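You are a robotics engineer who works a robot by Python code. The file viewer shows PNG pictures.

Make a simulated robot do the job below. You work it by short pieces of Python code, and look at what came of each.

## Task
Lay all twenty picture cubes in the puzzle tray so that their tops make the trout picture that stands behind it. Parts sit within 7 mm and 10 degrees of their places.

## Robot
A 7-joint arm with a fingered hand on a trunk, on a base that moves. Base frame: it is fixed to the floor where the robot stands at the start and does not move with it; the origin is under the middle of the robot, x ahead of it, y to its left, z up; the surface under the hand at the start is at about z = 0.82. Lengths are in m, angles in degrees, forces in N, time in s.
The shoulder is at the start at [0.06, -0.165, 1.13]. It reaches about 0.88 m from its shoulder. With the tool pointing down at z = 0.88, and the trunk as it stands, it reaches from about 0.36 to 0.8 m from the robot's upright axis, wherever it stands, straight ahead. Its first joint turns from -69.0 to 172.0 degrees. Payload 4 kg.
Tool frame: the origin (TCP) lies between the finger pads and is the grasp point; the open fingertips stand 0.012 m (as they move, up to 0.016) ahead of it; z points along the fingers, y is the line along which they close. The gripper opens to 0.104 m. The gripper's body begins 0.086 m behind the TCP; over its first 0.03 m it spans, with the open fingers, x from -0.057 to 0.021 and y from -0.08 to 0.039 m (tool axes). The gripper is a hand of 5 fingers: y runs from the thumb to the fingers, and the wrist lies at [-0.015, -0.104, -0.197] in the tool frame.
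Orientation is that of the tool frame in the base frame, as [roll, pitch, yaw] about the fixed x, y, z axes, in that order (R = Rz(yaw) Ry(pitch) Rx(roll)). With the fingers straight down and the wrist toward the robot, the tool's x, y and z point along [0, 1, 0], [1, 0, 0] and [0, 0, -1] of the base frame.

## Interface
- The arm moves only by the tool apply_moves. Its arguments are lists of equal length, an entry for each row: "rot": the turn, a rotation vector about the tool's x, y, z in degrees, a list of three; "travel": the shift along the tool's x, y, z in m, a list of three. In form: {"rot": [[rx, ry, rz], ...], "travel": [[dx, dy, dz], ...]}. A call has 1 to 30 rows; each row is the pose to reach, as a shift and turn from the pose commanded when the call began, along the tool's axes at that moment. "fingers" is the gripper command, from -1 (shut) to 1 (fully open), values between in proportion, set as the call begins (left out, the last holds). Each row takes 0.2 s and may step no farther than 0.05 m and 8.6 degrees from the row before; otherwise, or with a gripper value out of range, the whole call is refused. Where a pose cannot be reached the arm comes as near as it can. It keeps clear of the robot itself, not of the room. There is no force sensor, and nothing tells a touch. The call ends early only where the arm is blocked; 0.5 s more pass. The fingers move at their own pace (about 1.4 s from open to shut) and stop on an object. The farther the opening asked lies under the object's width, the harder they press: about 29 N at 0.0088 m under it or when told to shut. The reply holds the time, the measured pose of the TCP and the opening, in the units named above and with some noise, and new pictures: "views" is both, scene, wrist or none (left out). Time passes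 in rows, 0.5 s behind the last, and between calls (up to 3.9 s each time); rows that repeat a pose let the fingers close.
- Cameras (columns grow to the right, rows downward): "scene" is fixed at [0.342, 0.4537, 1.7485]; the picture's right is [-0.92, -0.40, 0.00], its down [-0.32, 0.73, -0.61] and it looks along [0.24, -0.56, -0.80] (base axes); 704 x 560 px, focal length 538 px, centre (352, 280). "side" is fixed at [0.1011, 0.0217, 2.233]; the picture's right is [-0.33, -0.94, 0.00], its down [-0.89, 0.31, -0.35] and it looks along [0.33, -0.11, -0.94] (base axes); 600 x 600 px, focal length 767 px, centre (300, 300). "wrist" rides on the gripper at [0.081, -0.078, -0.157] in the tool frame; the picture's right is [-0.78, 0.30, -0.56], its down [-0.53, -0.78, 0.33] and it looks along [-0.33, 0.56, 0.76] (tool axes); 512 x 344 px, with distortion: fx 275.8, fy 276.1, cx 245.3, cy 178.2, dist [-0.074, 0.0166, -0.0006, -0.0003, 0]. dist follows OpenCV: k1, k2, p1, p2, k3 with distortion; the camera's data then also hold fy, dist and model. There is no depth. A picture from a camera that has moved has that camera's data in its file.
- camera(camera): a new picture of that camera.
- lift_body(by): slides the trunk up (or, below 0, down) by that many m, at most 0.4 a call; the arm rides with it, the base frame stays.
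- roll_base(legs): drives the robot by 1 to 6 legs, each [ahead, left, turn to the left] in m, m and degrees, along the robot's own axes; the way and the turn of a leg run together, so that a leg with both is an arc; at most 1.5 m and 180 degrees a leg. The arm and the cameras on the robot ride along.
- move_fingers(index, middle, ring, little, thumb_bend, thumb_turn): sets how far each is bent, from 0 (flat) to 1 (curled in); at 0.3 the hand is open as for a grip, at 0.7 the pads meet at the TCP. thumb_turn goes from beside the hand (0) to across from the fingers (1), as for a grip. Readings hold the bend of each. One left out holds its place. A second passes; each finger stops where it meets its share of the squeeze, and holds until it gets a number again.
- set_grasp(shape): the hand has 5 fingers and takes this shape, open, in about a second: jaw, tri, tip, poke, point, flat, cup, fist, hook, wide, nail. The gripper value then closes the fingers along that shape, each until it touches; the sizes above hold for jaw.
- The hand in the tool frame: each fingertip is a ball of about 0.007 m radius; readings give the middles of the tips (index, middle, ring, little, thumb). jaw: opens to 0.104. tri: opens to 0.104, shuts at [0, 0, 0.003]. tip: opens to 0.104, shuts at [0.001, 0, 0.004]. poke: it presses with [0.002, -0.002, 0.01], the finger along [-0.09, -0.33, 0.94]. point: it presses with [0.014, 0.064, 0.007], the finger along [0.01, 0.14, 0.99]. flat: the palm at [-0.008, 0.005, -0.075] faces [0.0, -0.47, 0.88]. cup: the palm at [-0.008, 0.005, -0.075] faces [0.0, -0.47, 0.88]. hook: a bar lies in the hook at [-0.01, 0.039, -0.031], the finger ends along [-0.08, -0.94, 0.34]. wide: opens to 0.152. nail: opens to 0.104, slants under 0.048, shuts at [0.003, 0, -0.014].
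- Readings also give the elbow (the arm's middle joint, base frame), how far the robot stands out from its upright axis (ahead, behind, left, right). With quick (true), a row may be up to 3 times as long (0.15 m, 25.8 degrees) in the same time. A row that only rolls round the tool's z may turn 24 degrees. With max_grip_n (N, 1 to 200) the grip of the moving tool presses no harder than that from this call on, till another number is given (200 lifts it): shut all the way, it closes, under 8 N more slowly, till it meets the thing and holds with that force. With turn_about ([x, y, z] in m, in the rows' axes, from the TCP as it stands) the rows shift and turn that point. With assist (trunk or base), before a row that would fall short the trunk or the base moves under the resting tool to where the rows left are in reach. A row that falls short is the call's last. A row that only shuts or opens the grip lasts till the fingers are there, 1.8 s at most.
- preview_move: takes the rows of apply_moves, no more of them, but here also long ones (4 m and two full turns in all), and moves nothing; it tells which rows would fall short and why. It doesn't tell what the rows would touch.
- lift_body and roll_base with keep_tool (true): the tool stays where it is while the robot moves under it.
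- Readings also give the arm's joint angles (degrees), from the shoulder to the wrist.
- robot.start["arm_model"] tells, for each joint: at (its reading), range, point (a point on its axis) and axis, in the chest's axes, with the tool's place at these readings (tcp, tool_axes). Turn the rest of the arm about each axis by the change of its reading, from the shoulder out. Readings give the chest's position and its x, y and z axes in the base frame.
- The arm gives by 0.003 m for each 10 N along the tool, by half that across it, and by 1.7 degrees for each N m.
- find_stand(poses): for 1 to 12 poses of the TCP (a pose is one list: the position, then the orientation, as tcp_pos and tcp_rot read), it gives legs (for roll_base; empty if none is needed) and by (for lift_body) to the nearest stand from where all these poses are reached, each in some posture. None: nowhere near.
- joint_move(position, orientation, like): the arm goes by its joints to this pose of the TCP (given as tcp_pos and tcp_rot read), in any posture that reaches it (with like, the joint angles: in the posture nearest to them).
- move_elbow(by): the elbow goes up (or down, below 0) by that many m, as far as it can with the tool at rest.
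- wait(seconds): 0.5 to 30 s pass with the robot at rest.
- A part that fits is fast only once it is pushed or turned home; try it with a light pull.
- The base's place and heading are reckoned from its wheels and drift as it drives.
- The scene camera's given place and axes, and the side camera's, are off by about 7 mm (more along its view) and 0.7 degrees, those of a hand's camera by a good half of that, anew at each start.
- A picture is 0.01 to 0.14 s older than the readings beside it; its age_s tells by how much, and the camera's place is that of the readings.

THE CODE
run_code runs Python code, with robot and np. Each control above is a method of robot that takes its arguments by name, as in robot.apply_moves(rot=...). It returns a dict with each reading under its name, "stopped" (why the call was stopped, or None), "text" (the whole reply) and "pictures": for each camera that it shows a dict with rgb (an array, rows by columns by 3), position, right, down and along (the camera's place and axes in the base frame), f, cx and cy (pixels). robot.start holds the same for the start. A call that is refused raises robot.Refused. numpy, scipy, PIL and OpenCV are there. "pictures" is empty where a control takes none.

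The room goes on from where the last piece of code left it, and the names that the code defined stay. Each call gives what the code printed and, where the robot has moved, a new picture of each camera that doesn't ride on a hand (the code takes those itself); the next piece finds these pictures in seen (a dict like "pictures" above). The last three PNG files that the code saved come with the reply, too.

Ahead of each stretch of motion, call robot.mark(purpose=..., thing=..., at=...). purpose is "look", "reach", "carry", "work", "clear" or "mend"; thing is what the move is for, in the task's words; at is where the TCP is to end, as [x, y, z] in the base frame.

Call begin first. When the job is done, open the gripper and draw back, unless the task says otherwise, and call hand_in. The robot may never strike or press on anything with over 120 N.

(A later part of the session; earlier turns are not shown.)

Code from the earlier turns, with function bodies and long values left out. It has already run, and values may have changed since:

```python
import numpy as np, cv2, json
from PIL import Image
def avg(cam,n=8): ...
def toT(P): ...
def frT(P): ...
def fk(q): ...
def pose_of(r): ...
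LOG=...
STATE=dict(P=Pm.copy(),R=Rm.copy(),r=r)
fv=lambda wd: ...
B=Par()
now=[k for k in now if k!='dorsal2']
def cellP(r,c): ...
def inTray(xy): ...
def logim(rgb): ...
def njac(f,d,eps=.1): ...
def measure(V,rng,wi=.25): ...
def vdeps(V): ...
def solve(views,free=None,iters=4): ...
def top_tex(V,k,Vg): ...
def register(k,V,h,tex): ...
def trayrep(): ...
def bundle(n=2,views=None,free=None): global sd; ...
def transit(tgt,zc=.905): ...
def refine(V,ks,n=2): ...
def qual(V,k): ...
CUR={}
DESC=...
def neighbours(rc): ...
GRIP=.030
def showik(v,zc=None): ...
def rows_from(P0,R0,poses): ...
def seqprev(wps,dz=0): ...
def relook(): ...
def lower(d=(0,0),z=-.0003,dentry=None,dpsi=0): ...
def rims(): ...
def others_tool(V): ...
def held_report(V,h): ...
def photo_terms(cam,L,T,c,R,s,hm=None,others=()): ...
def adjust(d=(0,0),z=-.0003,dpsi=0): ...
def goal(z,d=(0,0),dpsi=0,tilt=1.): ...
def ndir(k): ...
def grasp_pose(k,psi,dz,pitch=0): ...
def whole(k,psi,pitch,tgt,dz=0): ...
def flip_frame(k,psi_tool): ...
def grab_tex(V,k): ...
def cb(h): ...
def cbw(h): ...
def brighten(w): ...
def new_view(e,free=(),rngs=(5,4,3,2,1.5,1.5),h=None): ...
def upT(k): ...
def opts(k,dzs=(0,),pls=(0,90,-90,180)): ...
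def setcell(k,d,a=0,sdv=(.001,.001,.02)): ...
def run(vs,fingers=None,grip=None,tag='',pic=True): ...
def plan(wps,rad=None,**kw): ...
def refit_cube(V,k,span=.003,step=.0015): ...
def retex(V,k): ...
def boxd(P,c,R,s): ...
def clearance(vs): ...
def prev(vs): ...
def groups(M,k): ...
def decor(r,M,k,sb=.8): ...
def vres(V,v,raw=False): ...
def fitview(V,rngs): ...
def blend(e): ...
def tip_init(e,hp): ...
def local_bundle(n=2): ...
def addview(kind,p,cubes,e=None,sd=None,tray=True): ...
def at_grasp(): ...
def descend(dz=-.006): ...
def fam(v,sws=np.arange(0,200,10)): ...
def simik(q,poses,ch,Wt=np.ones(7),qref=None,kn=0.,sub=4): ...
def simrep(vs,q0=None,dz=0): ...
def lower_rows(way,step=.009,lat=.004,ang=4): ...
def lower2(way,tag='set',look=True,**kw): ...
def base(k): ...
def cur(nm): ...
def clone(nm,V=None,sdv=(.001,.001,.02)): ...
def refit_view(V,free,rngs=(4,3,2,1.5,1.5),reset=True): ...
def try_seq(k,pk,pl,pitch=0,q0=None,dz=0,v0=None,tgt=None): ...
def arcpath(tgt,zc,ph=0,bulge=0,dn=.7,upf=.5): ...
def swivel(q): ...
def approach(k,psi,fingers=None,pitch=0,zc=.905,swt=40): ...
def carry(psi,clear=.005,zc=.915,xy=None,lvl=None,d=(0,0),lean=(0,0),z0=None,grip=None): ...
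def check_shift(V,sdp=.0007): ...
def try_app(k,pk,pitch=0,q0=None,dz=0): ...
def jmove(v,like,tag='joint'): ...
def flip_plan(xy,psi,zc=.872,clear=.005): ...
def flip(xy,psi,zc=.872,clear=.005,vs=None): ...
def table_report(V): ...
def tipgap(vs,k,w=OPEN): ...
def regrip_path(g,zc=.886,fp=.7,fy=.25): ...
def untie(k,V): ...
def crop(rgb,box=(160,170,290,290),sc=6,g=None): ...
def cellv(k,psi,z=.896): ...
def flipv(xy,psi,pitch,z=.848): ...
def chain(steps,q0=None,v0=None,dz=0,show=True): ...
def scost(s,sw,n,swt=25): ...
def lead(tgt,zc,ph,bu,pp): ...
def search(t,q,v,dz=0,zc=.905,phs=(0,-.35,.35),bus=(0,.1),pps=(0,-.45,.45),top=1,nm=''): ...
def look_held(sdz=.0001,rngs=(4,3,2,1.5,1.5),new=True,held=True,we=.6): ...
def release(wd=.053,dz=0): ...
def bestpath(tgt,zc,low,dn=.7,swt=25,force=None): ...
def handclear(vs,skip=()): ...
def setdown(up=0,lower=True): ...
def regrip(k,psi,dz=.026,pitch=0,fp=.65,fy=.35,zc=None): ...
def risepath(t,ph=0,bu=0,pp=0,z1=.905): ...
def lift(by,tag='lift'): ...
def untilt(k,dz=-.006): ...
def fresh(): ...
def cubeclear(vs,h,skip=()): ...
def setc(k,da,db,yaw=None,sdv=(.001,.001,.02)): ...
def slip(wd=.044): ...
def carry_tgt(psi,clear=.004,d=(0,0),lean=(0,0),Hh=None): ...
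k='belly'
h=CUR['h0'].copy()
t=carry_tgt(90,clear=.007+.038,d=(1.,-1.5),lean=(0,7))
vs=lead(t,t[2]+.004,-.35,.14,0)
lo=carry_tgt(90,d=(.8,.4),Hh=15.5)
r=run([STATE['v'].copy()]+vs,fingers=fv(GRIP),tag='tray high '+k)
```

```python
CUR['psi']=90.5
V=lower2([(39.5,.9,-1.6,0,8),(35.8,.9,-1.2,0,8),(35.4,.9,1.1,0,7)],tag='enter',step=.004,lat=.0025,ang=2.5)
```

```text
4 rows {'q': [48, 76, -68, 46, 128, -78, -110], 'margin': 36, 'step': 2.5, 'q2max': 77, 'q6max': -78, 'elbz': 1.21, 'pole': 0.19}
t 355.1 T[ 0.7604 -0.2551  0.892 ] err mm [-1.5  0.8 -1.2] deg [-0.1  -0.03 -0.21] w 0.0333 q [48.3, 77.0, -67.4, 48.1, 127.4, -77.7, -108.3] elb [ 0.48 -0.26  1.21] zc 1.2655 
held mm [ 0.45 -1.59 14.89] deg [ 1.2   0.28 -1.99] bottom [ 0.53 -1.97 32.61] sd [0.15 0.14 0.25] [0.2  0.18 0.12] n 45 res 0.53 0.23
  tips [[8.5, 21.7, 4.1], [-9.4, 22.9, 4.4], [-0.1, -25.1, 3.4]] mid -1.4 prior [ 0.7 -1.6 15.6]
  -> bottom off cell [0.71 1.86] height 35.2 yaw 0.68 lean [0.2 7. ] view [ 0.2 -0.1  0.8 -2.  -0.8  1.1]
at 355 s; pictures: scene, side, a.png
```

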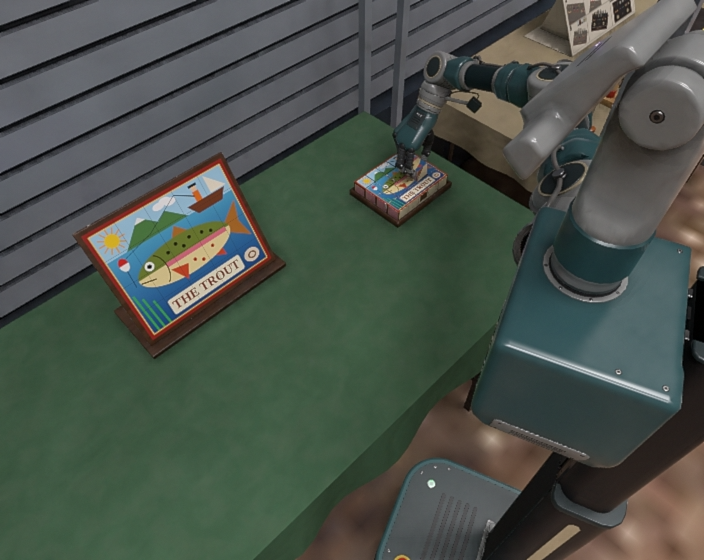

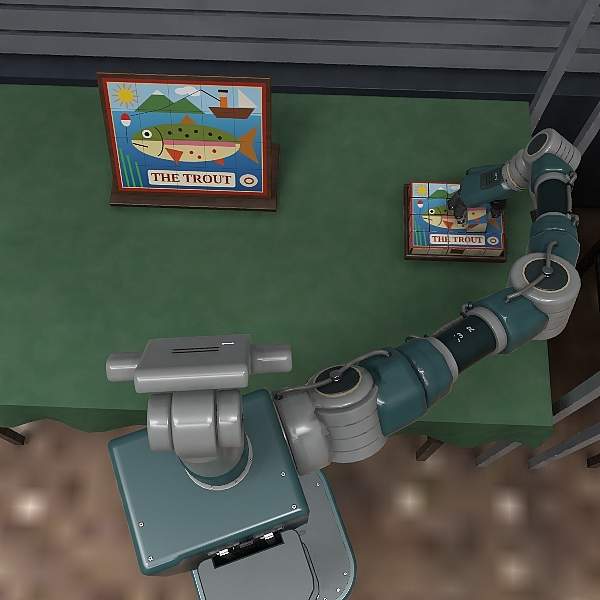

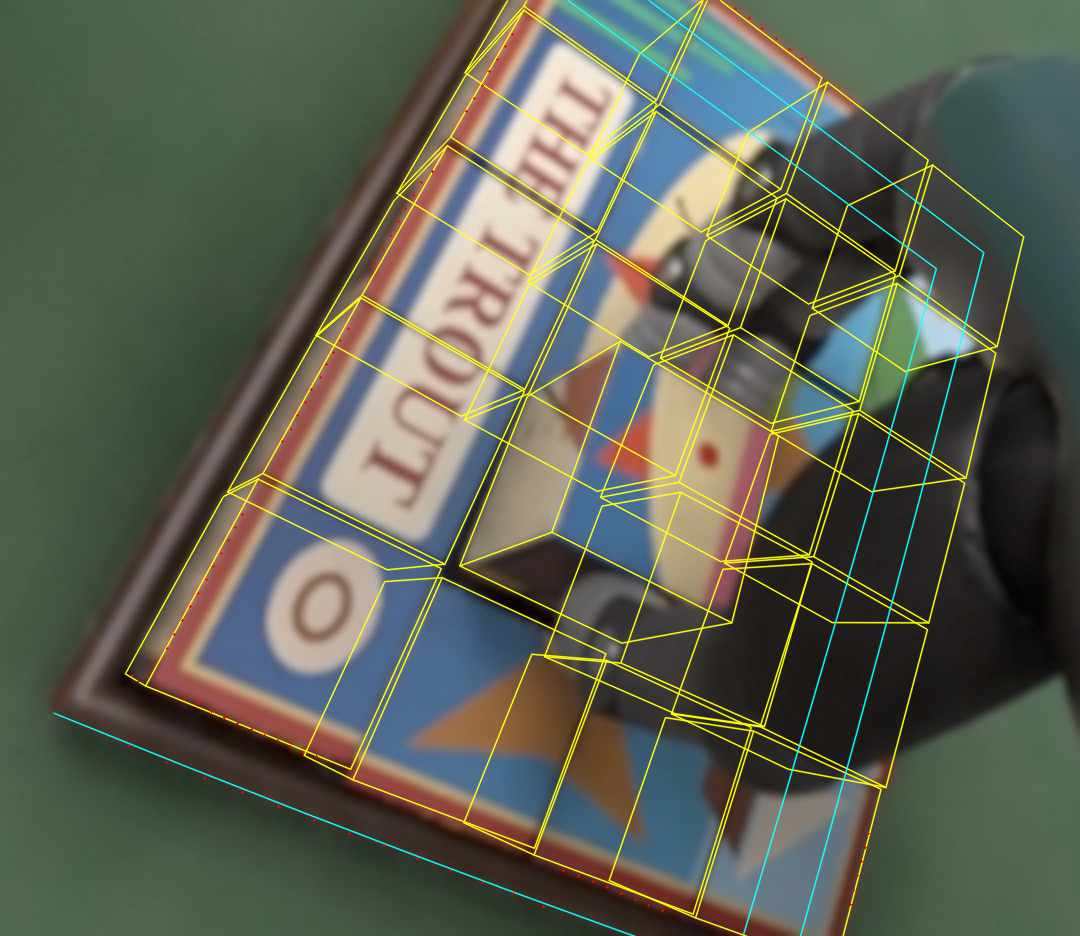

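```python
lower2([(32.3,.8,1.1,0,4),(28,.8,.6,0,.8),(21.5,.8,.4,0,0),(15,.8,.4,0,0)],look=False,step=.007,lat=.0025,ang=3.4)
V=look_held(sdz=.0002,rngs=(3,2,1.5))
```

```text
4 rows {'q': [47, 68, -66, 28, 133, -87, -120], 'margin': 26, 'step': 7.5, 'q2max': 74, 'q6max': -81, 'elbz': 1.18, 'pole': 0.2}
t 356.1 T[ 0.7615 -0.2609  0.8739] err mm [-0.4  0.4  0.5] deg [ 0.12 -0.12 -0.12] w 0.0335 q [46.4, 70.6, -65.0, 32.9, 132.7, -84.9, -117.8] elb [ 0.5  -0.24  1.18] zc 1.2656 
held mm [-0.03 -1.35 15.48] deg [ 1.3  -0.09 -1.91] bottom [-0.06 -1.75 33.2 ] sd [0.16 0.15 0.23] [0.25 0.25 0.14] n 27 res 0.55 0.3
  tips [[8.5, 21.7, 4.1], [-9.4, 22.9, 4.4], [-0.1, -25.1, 3.4]] mid -1.4 prior [ 0.7 -1.6 15.6]
  -> bottom off cell [1.26 0.09] height 16.8 yaw 0.49 lean [-0.6  0.1] view [ 0.4  0.  -1.1  2.1  1.6 -0.2]
at 356 s; pictures: scene, side, a.png
```

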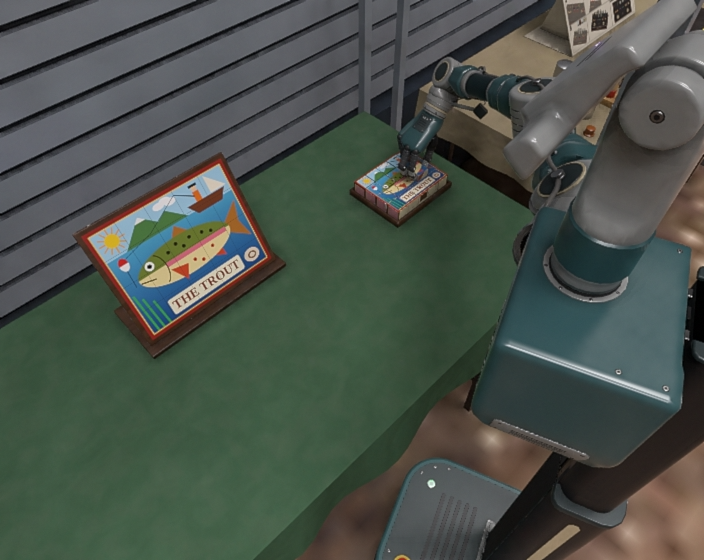

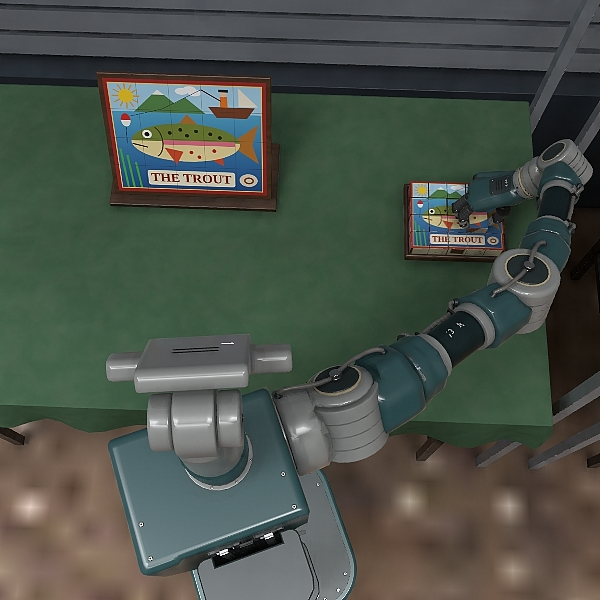

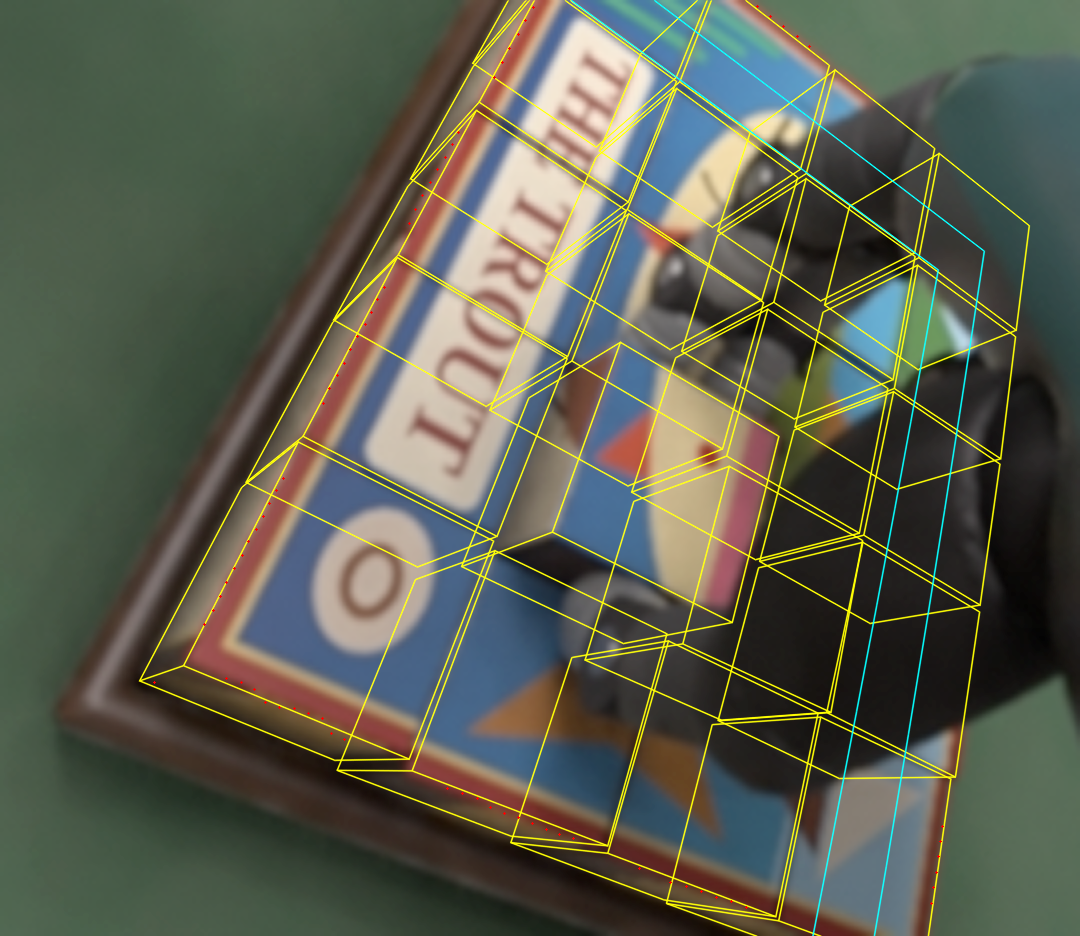

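```python
V=slip()
w=avg('wrist',8)[0]; Image.fromarray(crop(w['rgb'],(60,100,340,344),5)).save('b.png')
```

```text
t 357.3 T[ 0.7615 -0.2617  0.8737] err mm [-0.4 -0.4  0.3] deg [ 0.22 -0.12 -0.12] w 0.0423 q [46.7, 70.3, -65.1, 32.4, 132.5, -85.0, -117.9] elb [ 0.5  -0.24  1.18] zc 1.2656 
 -0.3 +0.4 -0.3d| -0.2 -0.5 +0.3d| -0.3 -0.4 -0.6d| -0.6 -0.7 -0.6d| -1.9 -0.5 +0.3d
 -0.5 +0.9 +0.2d| +0.2 +1.0 +1.0d| -0.4 -0.4 +0.3d| +1.3 -0.5 +1.2d| -1.2 -0.2 +0.3d
 -0.9 +0.7 +0.4d| -1.0 -0.5 -0.3d| -0.3 +0.2 +0.4d| +0.4 +0.7 +0.0d| -0.3 +0.5 +0.8d
 -0.5 +0.9 +0.1d| -0.0 +1.3 +0.1d| +0.2 +0.5 -0.1d| +0.3 +1.2 +0.1d| +0.2 +1.4 +0.4d
at 357 s; pictures: scene, side, a.png, b.png
```

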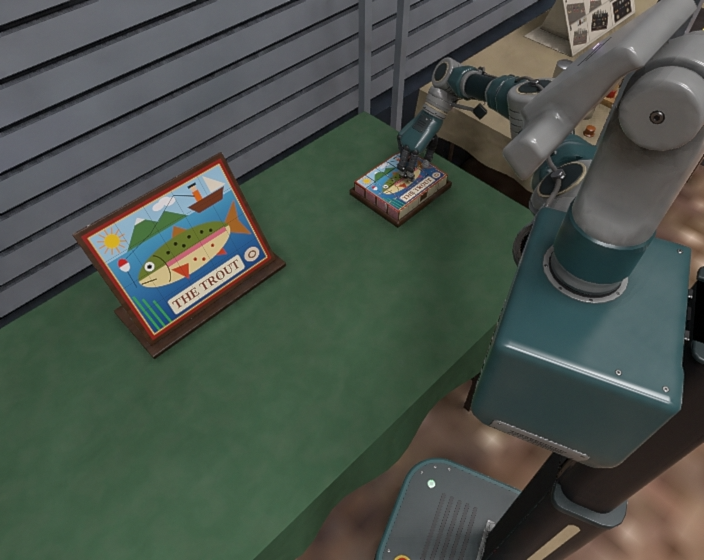

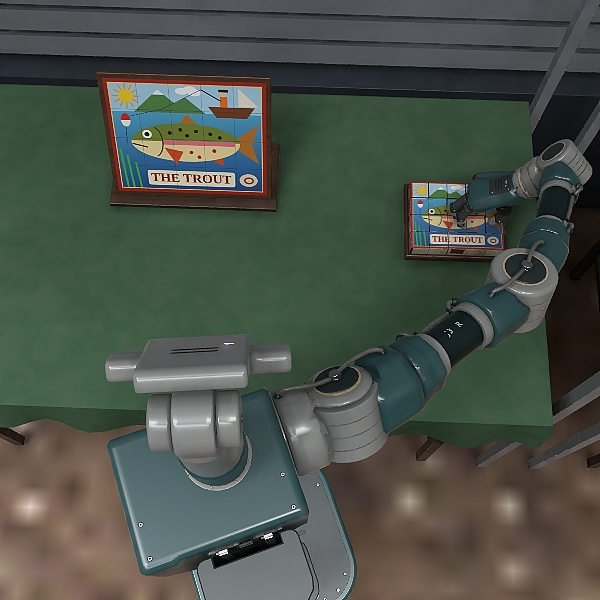

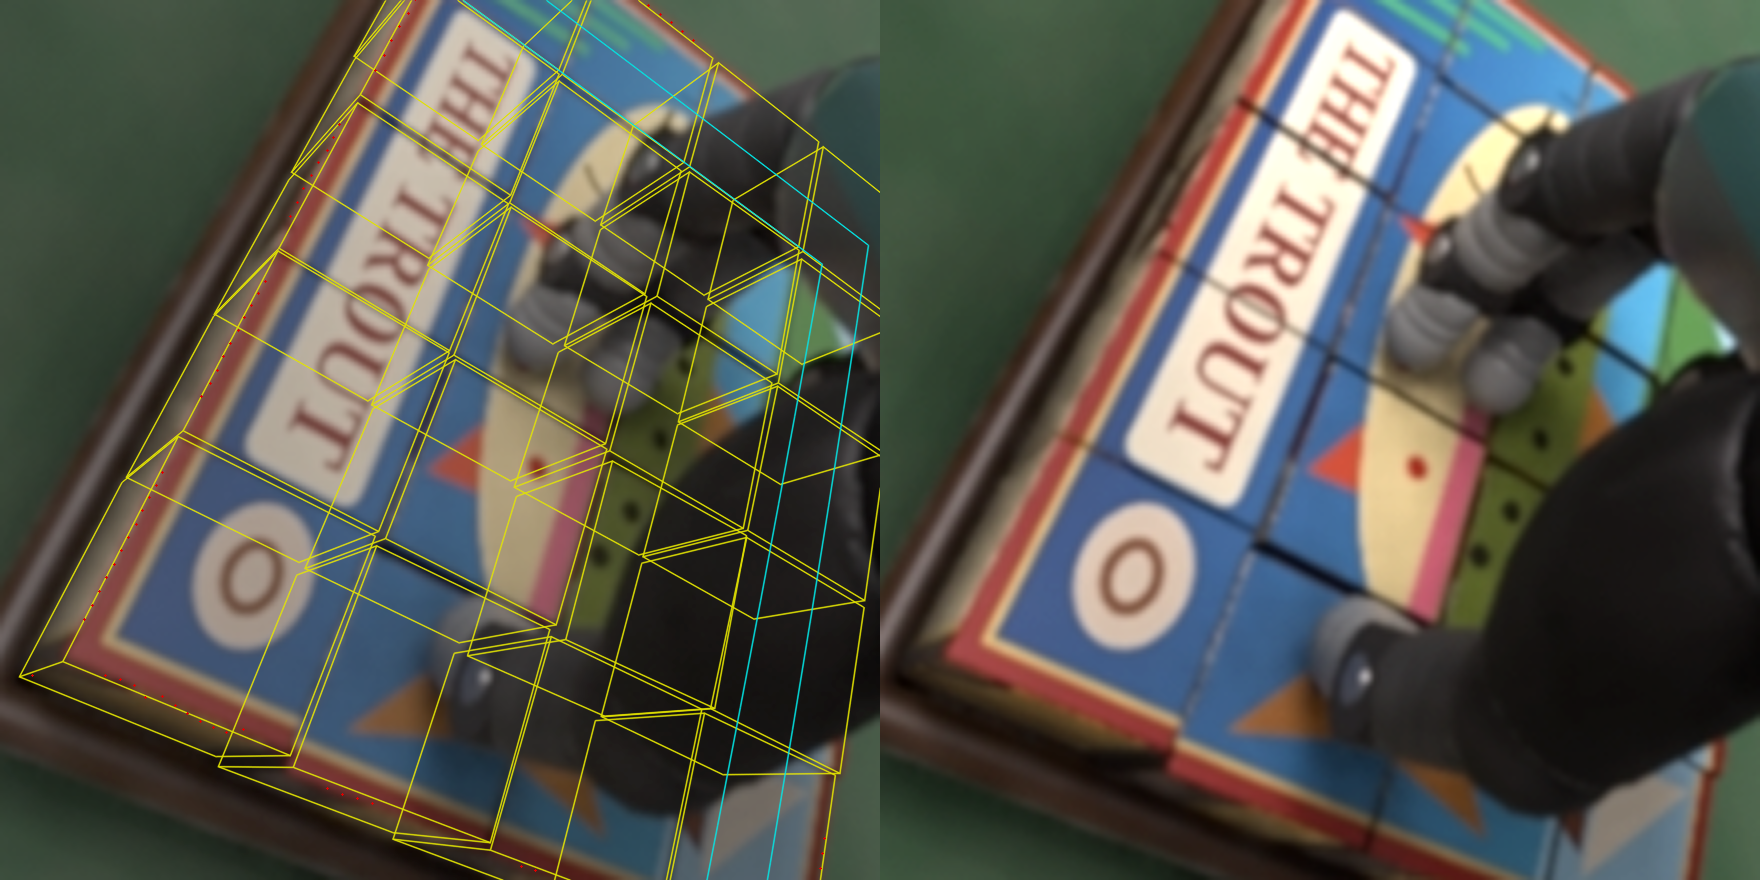

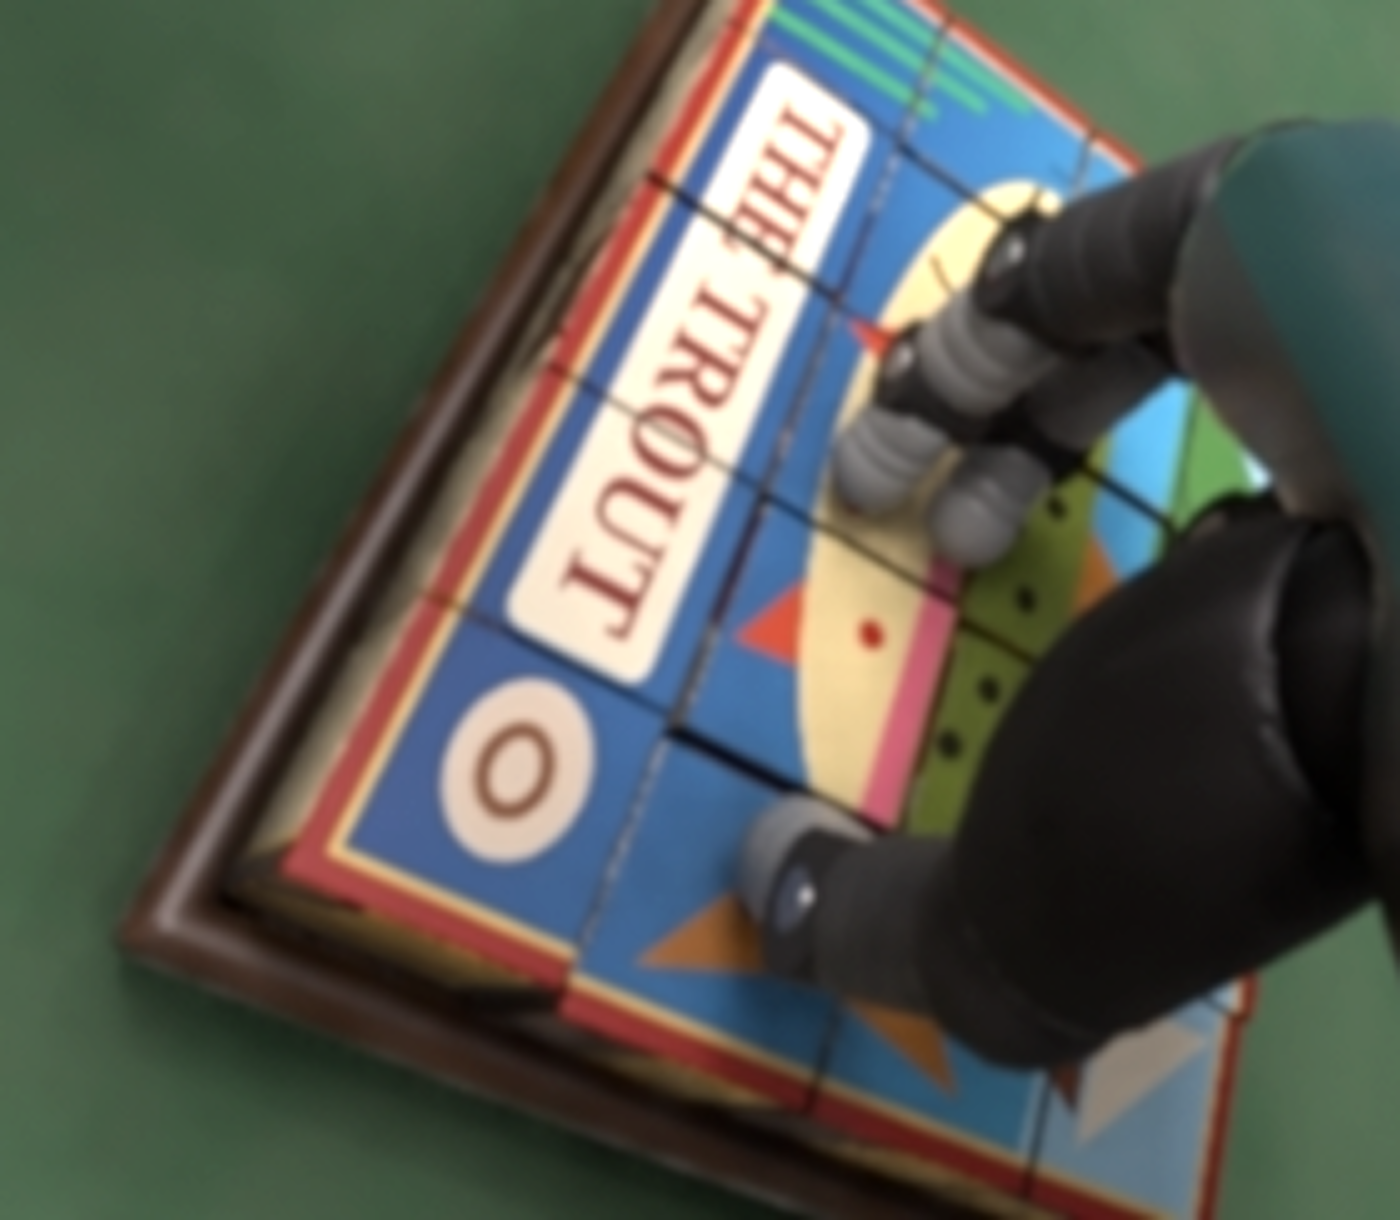

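```python
v=STATE['v'].copy()
for (a_,b_,z_,ps) in((.62,-.17,.97,60),(.63,-.15,.97,75),(.64,-.12,.97,90),(.62,-.2,.97,45)):
    up=v.copy(); up[2]=.935; up[4:]=0
    tg=np.r_[frT(np.array([a_,b_,z_])),ps,0,0]
    vs=plan([up,tg],[(.5,.35)])
    s=simrep(vs); print((a_,b_,z_,ps),len(vs),s,round(swivel(s['q'])),{k_:round(x,3) for k_,x in clearance(vs).items()},prev(vs)[:60])
for x in vs: print(np.round(toT(x[:3]),3),np.round(x[3:],1))
```

```text
(0.62, -0.17, 0.97, 60) 6 {'q': [36, 115, -77, 108, 154, -34, -88], 'margin': 10, 'step': 20.0, 'q2max': 115, 'q6max': -34, 'elbz': 1.19, 'pole': 0.14} 130 {'picture': 0.346, 'foot': 0.334, 'pole': 0.148, 'cubes': 0.078} every row is in reach
(0.63, -0.15, 0.97, 75) 7 {'q': [38, 110, -73, 104, 146, -45, -90], 'margin': 18, 'step': 17.6, 'q2max': 110, 'q6max': -45, 'elbz': 1.19, 'pole': 0.14} 124 {'picture': 0.329, 'foot': 0.316, 'pole': 0.183, 'cubes': 0.074} every row is in reach
(0.64, -0.12, 0.97, 90) 7 {'q': [41, 103, -68, 101, 138, -56, -92], 'margin': 25, 'step': 16.5, 'q2max': 103, 'q6max': -56, 'elbz': 1.19, 'pole': 0.14} 115 {'picture': 0.306, 'foot': 0.292, 'pole': 0.215, 'cubes': 0.075} every row is in reach
(0.62, -0.2, 0.97, 45) 8 {'q': [36, 119, -81, 109, 160, -25, -84], 'margin': 4, 'step': 15.8, 'q2max': 119, 'q6max': -25, 'elbz': 1.19, 'pole': 0.13} 135 {'picture': 0.361, 'foot': 0.352, 'pole': 0.12, 'cubes': 0.075} every row is in reach
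[ 0.762 -0.261  0.896] [88.6 -0.2 -0.8]
[ 0.751 -0.256  0.929] [85.1 -0.  -0.2]
[ 0.726 -0.246  0.943] [77.7 -0.  -0. ]
[ 0.702 -0.236  0.95 ] [70.3  0.   0. ]
[ 0.678 -0.225  0.956] [62.8  0.   0. ]
[ 0.654 -0.215  0.962] [55.4  0.   0. ]
[ 0.632 -0.205  0.967] [48.7  0.   0. ]
[ 0.62 -0.2   0.97] [45.  0.  0.]
at 357 s; pictures: scene, side
```

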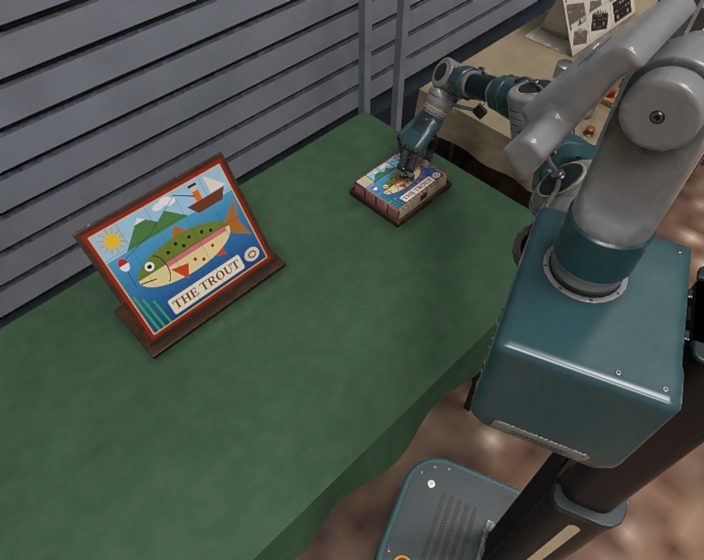

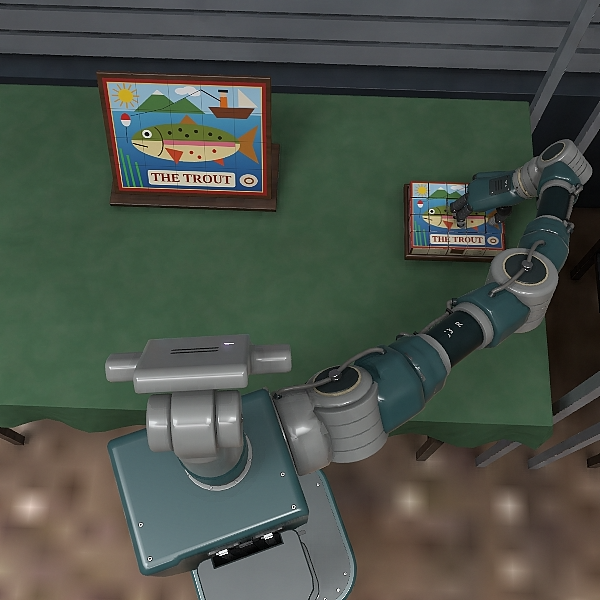

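```python
cams={'scene':np.array([0.342,0.4537,1.7485]),'side':np.array([0.1011,0.0217,2.233])}
ch=np.array(STATE['r']['chest position'])
def segseg(p,q,a,b,n=25):
    A=p+np.linspace(0,1,60)[:,None]*(q-p); Bq=a+np.linspace(0,1,n)[:,None]*(b-a)
    return np.linalg.norm(A[:,None]-Bq[None],axis=2).min()
tp=[np.r_[cellP(r_,c_),.86] for r_ in(0,3) for c_ in(0,2,4)]
res=[]
for a_ in(.56,.62,.68):
  for b_ in(-.05,.03,.10):
    for ps in(45,65,85):
        up=v.copy(); up[2]=.94; up[4:]=0
        tg=np.r_[frT(np.array([a_,b_,.96])),ps,0,0]
        vs=plan([up,tg],[(.5,.25)]); s=simrep(vs)
        pts=fk(np.radians(s['q']))[2]+ch; segs=[(pts[1],pts[3]),(pts[3],pts[5]),(pts[5],tg[:3])]
        oc={c:round(min(segseg(t_,t_+(cams[c]-t_)*.55,*sg) for t_ in tp for sg in segs),3) for c in cams}
        print((a_,b_,ps),len(vs),s,oc,round(min(clearance(vs).values()),3))
```

```text
(0.56, -0.05, 45) 9 {'q': [8, 121, -61, 137, 142, 8, -57], 'margin': 7, 'step': 19.8, 'q2max': 121, 'q6max': 8, 'elbz': 1.19, 'pole': 0.14} {'scene': np.float64(0.057), 'side': np.float64(0.075)} 0.077
(0.56, -0.05, 65) 9 {'q': [26, 115, -69, 131, 134, -15, -67], 'margin': 13, 'step': 18.6, 'q2max': 115, 'q6max': -15, 'elbz': 1.19, 'pole': 0.14} {'scene': np.float64(0.044), 'side': np.float64(0.053)} 0.077
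(0.56, -0.05, 85) 9 {'q': [35, 110, -71, 124, 133, -34, -81], 'margin': 20, 'step': 17.5, 'q2max': 110, 'q6max': -34, 'elbz': 1.19, 'pole': 0.14} {'scene': np.float64(0.028), 'side': np.float64(0.018)} 0.077
(0.56, 0.03, 45) 10 {'q': [-35, 140, -28, 144, 136, 34, -30], 'margin': 0, 'step': 37.0, 'q2max': 140, 'q6max': 34, 'elbz': 1.19, 'pole': 0.14} {'scene': np.float64(0.044), 'side': np.float64(0.011)} 0.079
(0.56, 0.03, 65) 10 {'q': [16, 106, -52, 137, 75, -18, -2], 'margin': 7, 'step': 27.3, 'q2max': 107, 'q6max': -17, 'elbz': 1.19, 'pole': 0.14} {'scene': np.float64(0.019), 'side': np.float64(0.054)} 0.079
(0.56, 0.03, 85) 10 {'q': [33, 100, -63, 131, 108, -33, -49], 'margin': 13, 'step': 17.0, 'q2max': 102, 'q6max': -33, 'elbz': 1.19, 'pole': 0.14} {'scene': np.float64(0.005), 'side': np.float64(0.03)} 0.079
(0.56, 0.1, 45) 12 {'q': [2, 83, -28, 144, 40, -51, 45], 'margin': 0, 'step': 36.5, 'q2max': 104, 'q6max': -21, 'elbz': 1.19, 'pole': 0.14} {'scene': np.float64(0.024), 'side': np.float64(0.087)} 0.077
(0.56, 0.1, 65) 12 {'q': [32, 89, -58, 140, 59, -38, 16], 'margin': 4, 'step': 23.5, 'q2max': 100, 'q6max': -29, 'elbz': 1.19, 'pole': 0.14} {'scene': np.float64(0.008), 'side': np.float64(0.065)} 0.077
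(0.56, 0.1, 85) 12 {'q': [39, 87, -62, 133, 86, -40, -23], 'margin': 11, 'step': 16.3, 'q2max': 97, 'q6max': -39, 'elbz': 1.19, 'pole': 0.14} {'scene': np.float64(0.01), 'side': np.float64(0.041)} 0.077
(0.62, -0.05, 45) 8 {'q': [-6, 121, -44, 128, 116, 5, -24], 'margin': 16, 'step': 22.7, 'q2max': 121, 'q6max': 5, 'elbz': 1.19, 'pole': 0.14} {'scene': np.float64(0.007), 'side': np.float64(0.027)} 0.078
(0.62, -0.05, 65) 8 {'q': [31, 107, -64, 121, 124, -25, -55], 'margin': 23, 'step': 18.5, 'q2max': 107, 'q6max': -25, 'elbz': 1.19, 'pole': 0.14} {'scene': np.float64(0.007), 'side': np.float64(0.006)} 0.078
(0.62, -0.05, 85) 8 {'q': [39, 101, -67, 114, 129, -43, -75], 'margin': 26, 'step': 17.1, 'q2max': 101, 'q6max': -43, 'elbz': 1.19, 'pole': 0.14} {'scene': np.float64(0.006), 'side': np.float64(0.006)} 0.078
(0.62, 0.03, 45) 10 {'q': [26, 98, -55, 133, 54, -31, 33], 'margin': 11, 'step': 33.1, 'q2max': 103, 'q6max': -21, 'elbz': 1.19, 'pole': 0.14} {'scene': np.float64(0.006), 'side': np.float64(0.037)} 0.076
(0.62, 0.03, 65) 10 {'q': [34, 96, -60, 127, 89, -30, -17], 'margin': 17, 'step': 19.0, 'q2max': 99, 'q6max': -30, 'elbz': 1.19, 'pole': 0.14} {'scene': np.float64(0.003), 'side': np.float64(0.012)} 0.076
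(0.62, 0.03, 85) 10 {'q': [42, 92, -64, 120, 110, -42, -51], 'margin': 24, 'step': 16.1, 'q2max': 95, 'q6max': -42, 'elbz': 1.19, 'pole': 0.14} {'scene': np.float64(0.012), 'side': np.float64(0.013)} 0.076
(0.62, 0.1, 45) 11 {'q': [36, 83, -58, 135, 47, -48, 40], 'margin': 9, 'step': 27.7, 'q2max': 98, 'q6max': -29, 'elbz': 1.19, 'pole': 0.14} {'scene': np.float64(0.007), 'side': np.float64(0.05)} 0.078
(0.62, 0.1, 65) 11 {'q': [41, 84, -62, 129, 71, -40, 4], 'margin': 15, 'step': 19.4, 'q2max': 95, 'q6max': -36, 'elbz': 1.19, 'pole': 0.14} {'scene': np.float64(0.016), 'side': np.float64(0.029)} 0.078
(0.62, 0.1, 85) 11 {'q': [47, 81, -65, 122, 95, -45, -32], 'margin': 22, 'step': 15.6, 'q2max': 92, 'q6max': -45, 'elbz': 1.19, 'pole': 0.15} {'scene': np.float64(0.005), 'side': np.float64(0.009)} 0.078
(0.68, -0.05, 45) 8 {'q': [27, 102, -56, 117, 92, -23, -8], 'margin': 25, 'step': 25.6, 'q2max': 102, 'q6max': -23, 'elbz': 1.19, 'pole': 0.14} {'scene': np.float64(0.023), 'side': np.float64(0.011)} 0.076
(0.68, -0.05, 65) 8 {'q': [39, 98, -64, 110, 118, -35, -50], 'margin': 27, 'step': 17.2, 'q2max': 98, 'q6max': -35, 'elbz': 1.19, 'pole': 0.14} {'scene': np.float64(0.013), 'side': np.float64(0.007)} 0.075
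(0.68, -0.05, 85) 8 {'q': [45, 92, -65, 102, 125, -52, -72], 'margin': 29, 'step': 15.6, 'q2max': 92, 'q6max': -52, 'elbz': 1.19, 'pole': 0.15} {'scene': np.float64(0.007), 'side': np.float64(0.004)} 0.075
(0.68, 0.03, 45) 9 {'q': [38, 90, -60, 122, 67, -36, 18], 'margin': 22, 'step': 28.0, 'q2max': 96, 'q6max': -31, 'elbz': 1.19, 'pole': 0.14} {'scene': np.float64(0.006), 'side': np.float64(0.006)} 0.078
(0.68, 0.03, 65) 9 {'q': [44, 88, -64, 115, 96, -38, -24], 'margin': 29, 'step': 16.8, 'q2max': 92, 'q6max': -38, 'elbz': 1.19, 'pole': 0.15} {'scene': np.float64(0.004), 'side': np.float64(0.005)} 0.078
(0.68, 0.03, 85) 9 {'q': [48, 84, -65, 108, 112, -50, -54], 'margin': 29, 'step': 15.0, 'q2max': 89, 'q6max': -50, 'elbz': 1.19, 'pole': 0.15} {'scene': np.float64(0.014), 'side': np.float64(0.013)} 0.078
(0.68, 0.1, 45) 11 {'q': [45, 78, -62, 124, 57, -47, 29], 'margin': 20, 'step': 23.3, 'q2max': 92, 'q6max': -35, 'elbz': 1.19, 'pole': 0.15} {'scene': np.float64(0.005), 'side': np.float64(0.017)} 0.077
(0.68, 0.1, 65) 11 {'q': [50, 78, -65, 117, 80, -43, -7], 'margin': 27, 'step': 15.8, 'q2max': 90, 'q6max': -41, 'elbz': 1.19, 'pole': 0.15} {'scene': np.float64(0.006), 'side': np.float64(0.01)} 0.077
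(0.68, 0.1, 85) 11 {'q': [53, 75, -66, 110, 100, -50, -40], 'margin': 29, 'step': 14.3, 'q2max': 87, 'q6max': -50, 'elbz': 1.19, 'pole': 0.16} {'scene': np.float64(0.024), 'side': np.float64(0.006)} 0.077
at 357 s; pictures: none, as the robot has not moved
```

```python
print([k_ for k_ in STATE['r'].keys()])
key=[k_ for k_ in STATE['r'].keys() if 'tip' in k_.lower()]; print(key)
rows=[]
for L in LOG:
    r_=L['r']
    try:
        P_,R_=pose_of(r_); T_=np.array(r_[key[0]]).reshape(-1,3)
        if np.abs(T_).max()>.3: T_=(T_-P_)@R_
        rows.append((r_['gripper_width'],*T_[:,2]))
    except Exception as e: pass
rows=np.array(rows)
for lo_,hi_ in((.03,.036),(.036,.042),(.042,.047),(.047,.054),(.054,.062),(.062,.08),(.08,.12)):
    m=(rows[:,0]>=lo_)&(rows[:,0]<hi_)
    if m.any(): print(lo_,hi_,m.sum(),(np.median(rows[m,1:],axis=0)*1000).round(1))
```

```text
['stopped', 'text', 't', 'tcp_pos', 'tcp_rot', 'gripper_width', 'shape', 'bend', 'fingertips', 'joint angles', 'elbow', "joints allow a turn about the tool's z of", 'trunk travel left (down, up)', 'robot x, y, heading', 'stands out', 'chest position', 'chest axes', 'pictures']
['fingertips']
0.03 0.036 61 [  4.    4.2 -61.7 -67.5   3. ]
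0.042 0.047 5 [  4.1   4.2 -61.7 -68.    2.7]
0.047 0.054 15 [  4.1   4.  -56.  -62.2   2.7]
0.054 0.062 56 [  4.    4.2 -55.4 -62.2   2.9]
0.08 0.12 2 [  2.6   3.7 -24.9 -37.3   2.4]
at 357 s; pictures: none, as the robot has not moved
```

```python
up=v.copy(); up[2]=.935; up[4:]=0
tg=np.r_[frT(np.array([.68,.03,.96])),85,0,0]
vs=plan([up,tg],[(.5,.2)],vmax=.036)
print(len(vs),simrep(vs),{k_:round(x,3) for k_,x in clearance(vs).items()})
for x in vs: print(np.round(toT(x[:3]),3),np.round(x[3:],1))
pv=prev(vs); print(pv)
assert pv.startswith('every')
robot.mark(purpose='clear',thing='puzzle tray',at=[round(float(x),4) for x in tg[:3]])
r=run(vs,fingers=1.0,tag='retreat')
sc_=avg('scene',8)[0]; sd_=avg('side',8)[0]
Image.fromarray(crop(sc_['rgb'],(330,120,480,240),8)).save('a.png')
Image.fromarray(crop(sd_['rgb'],(385,160,525,280),8)).save('b.png')
```

```text
11 {'q': [48, 84, -65, 108, 112, -50, -54], 'margin': 29, 'step': 13.5, 'q2max': 89, 'q6max': -50, 'elbz': 1.19, 'pole': 0.15} {'picture': 0.179, 'foot': 0.164, 'pole': 0.232, 'cubes': 0.073}
[ 0.762 -0.261  0.893] [88.6 -0.2 -0.8]
[ 0.759 -0.252  0.924] [88.5 -0.1 -0.2]
[ 0.751 -0.221  0.937] [88.1 -0.  -0. ]
[ 0.741 -0.188  0.941] [87.7  0.   0. ]
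[ 0.732 -0.154  0.944] [87.3  0.   0. ]
[ 0.722 -0.12   0.947] [86.8  0.   0. ]
[ 0.713 -0.086  0.95 ] [86.4  0.   0. ]
[ 0.703 -0.053  0.953] [86.  0.  0.]
[ 0.694 -0.019  0.956] [85.6  0.   0. ]
[0.685 0.012 0.958] [85.2  0.   0. ]
[0.68 0.03 0.96] [85.  0.  0.]
every row is in reach
t 360.0 T[0.679  0.0306 0.9609] err mm [-1.   0.6  0.9] deg [ 0.1  0.1 -0.2] w 0.103 q [44.7, 83.7, -59.8, 108.4, 110.0, -51.2, -52.8] elb [ 0.45 -0.28  1.23] zc 1.2652
at 360 s; pictures: scene, side, a.png, b.png
```

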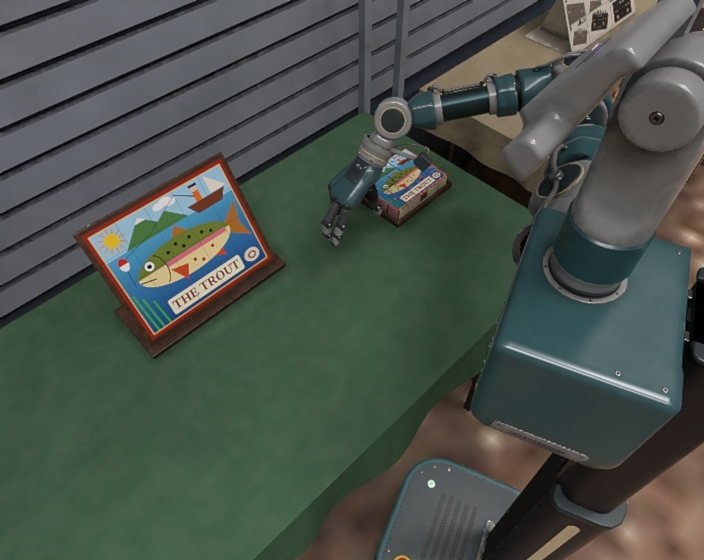

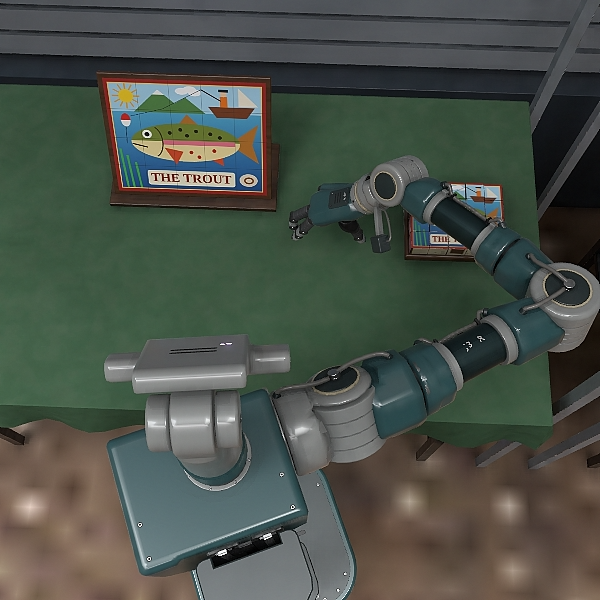

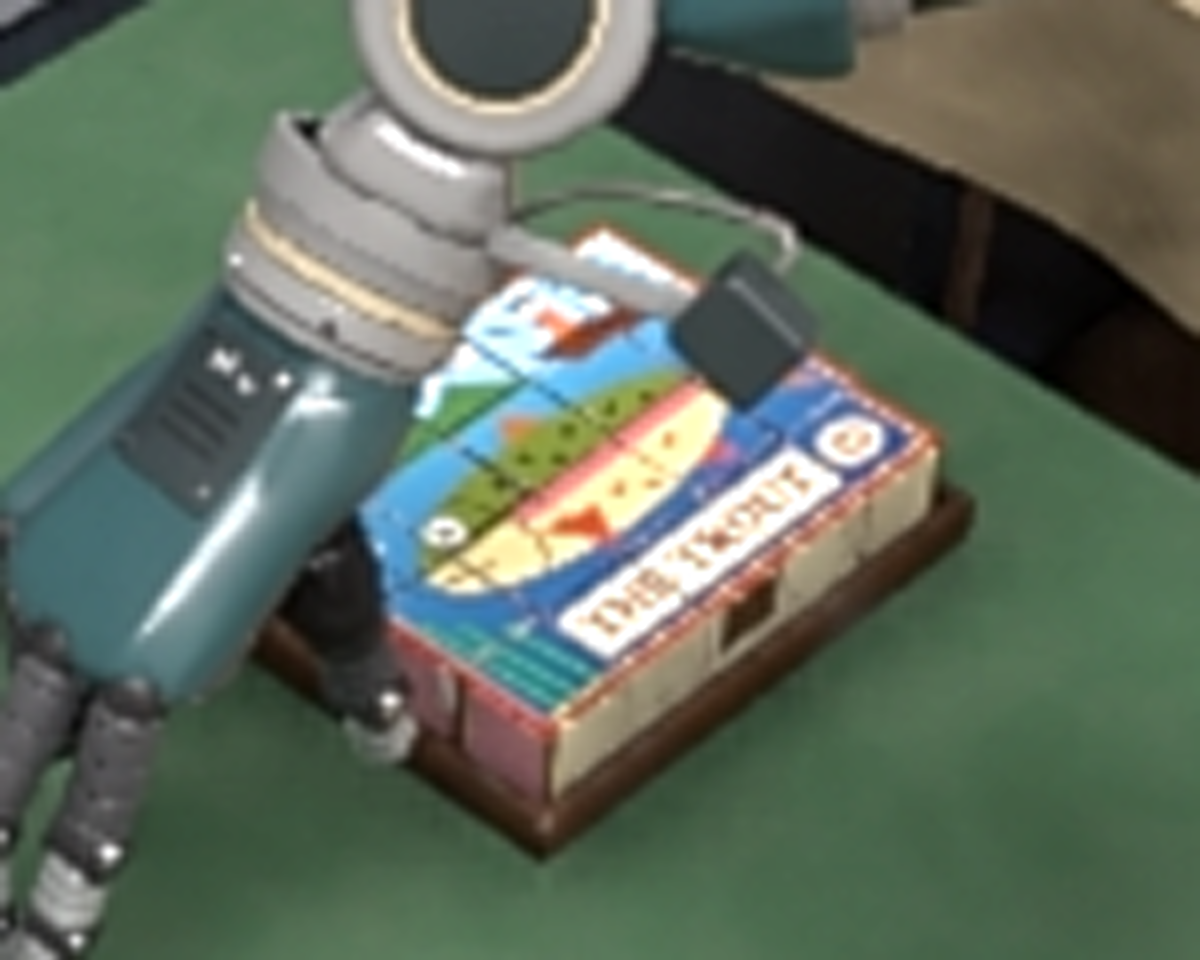

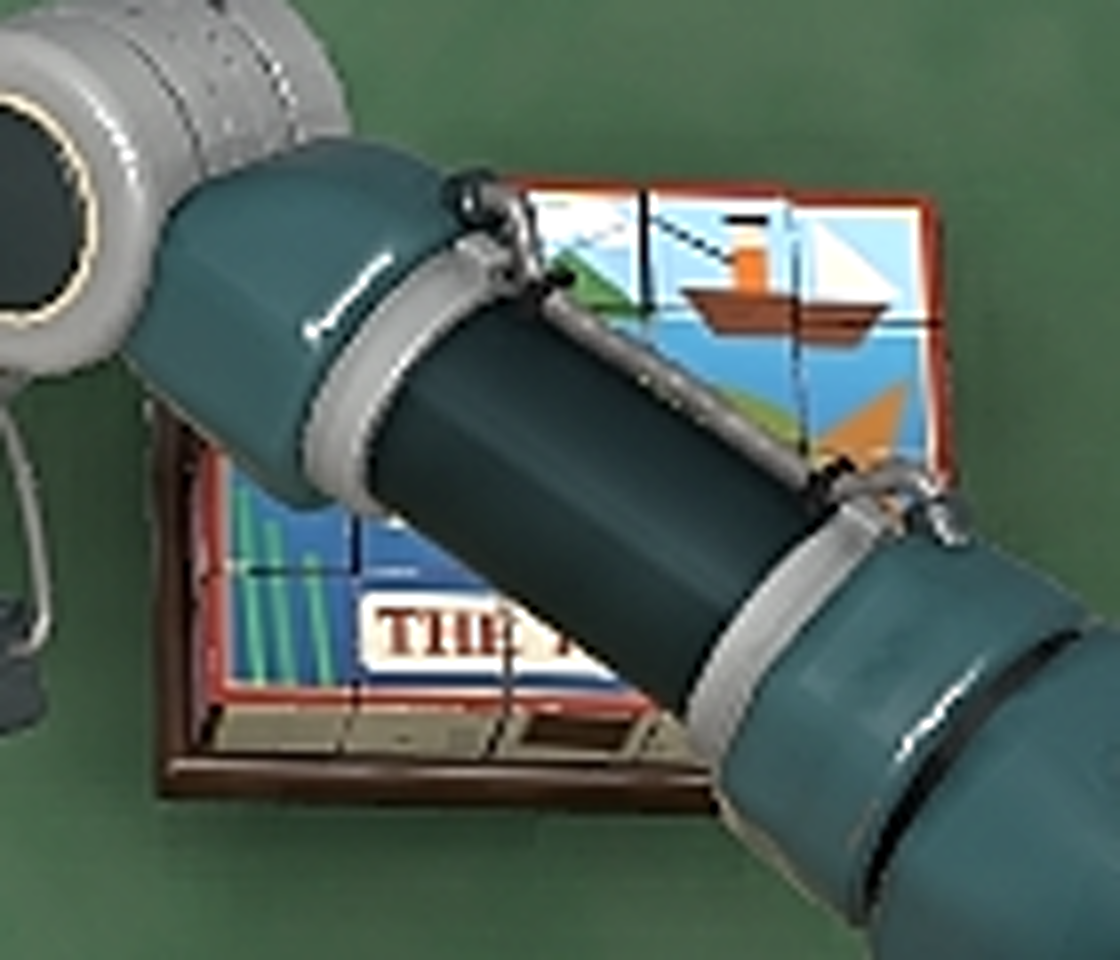

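Request:
hand_in()

```text
Handed in.
```

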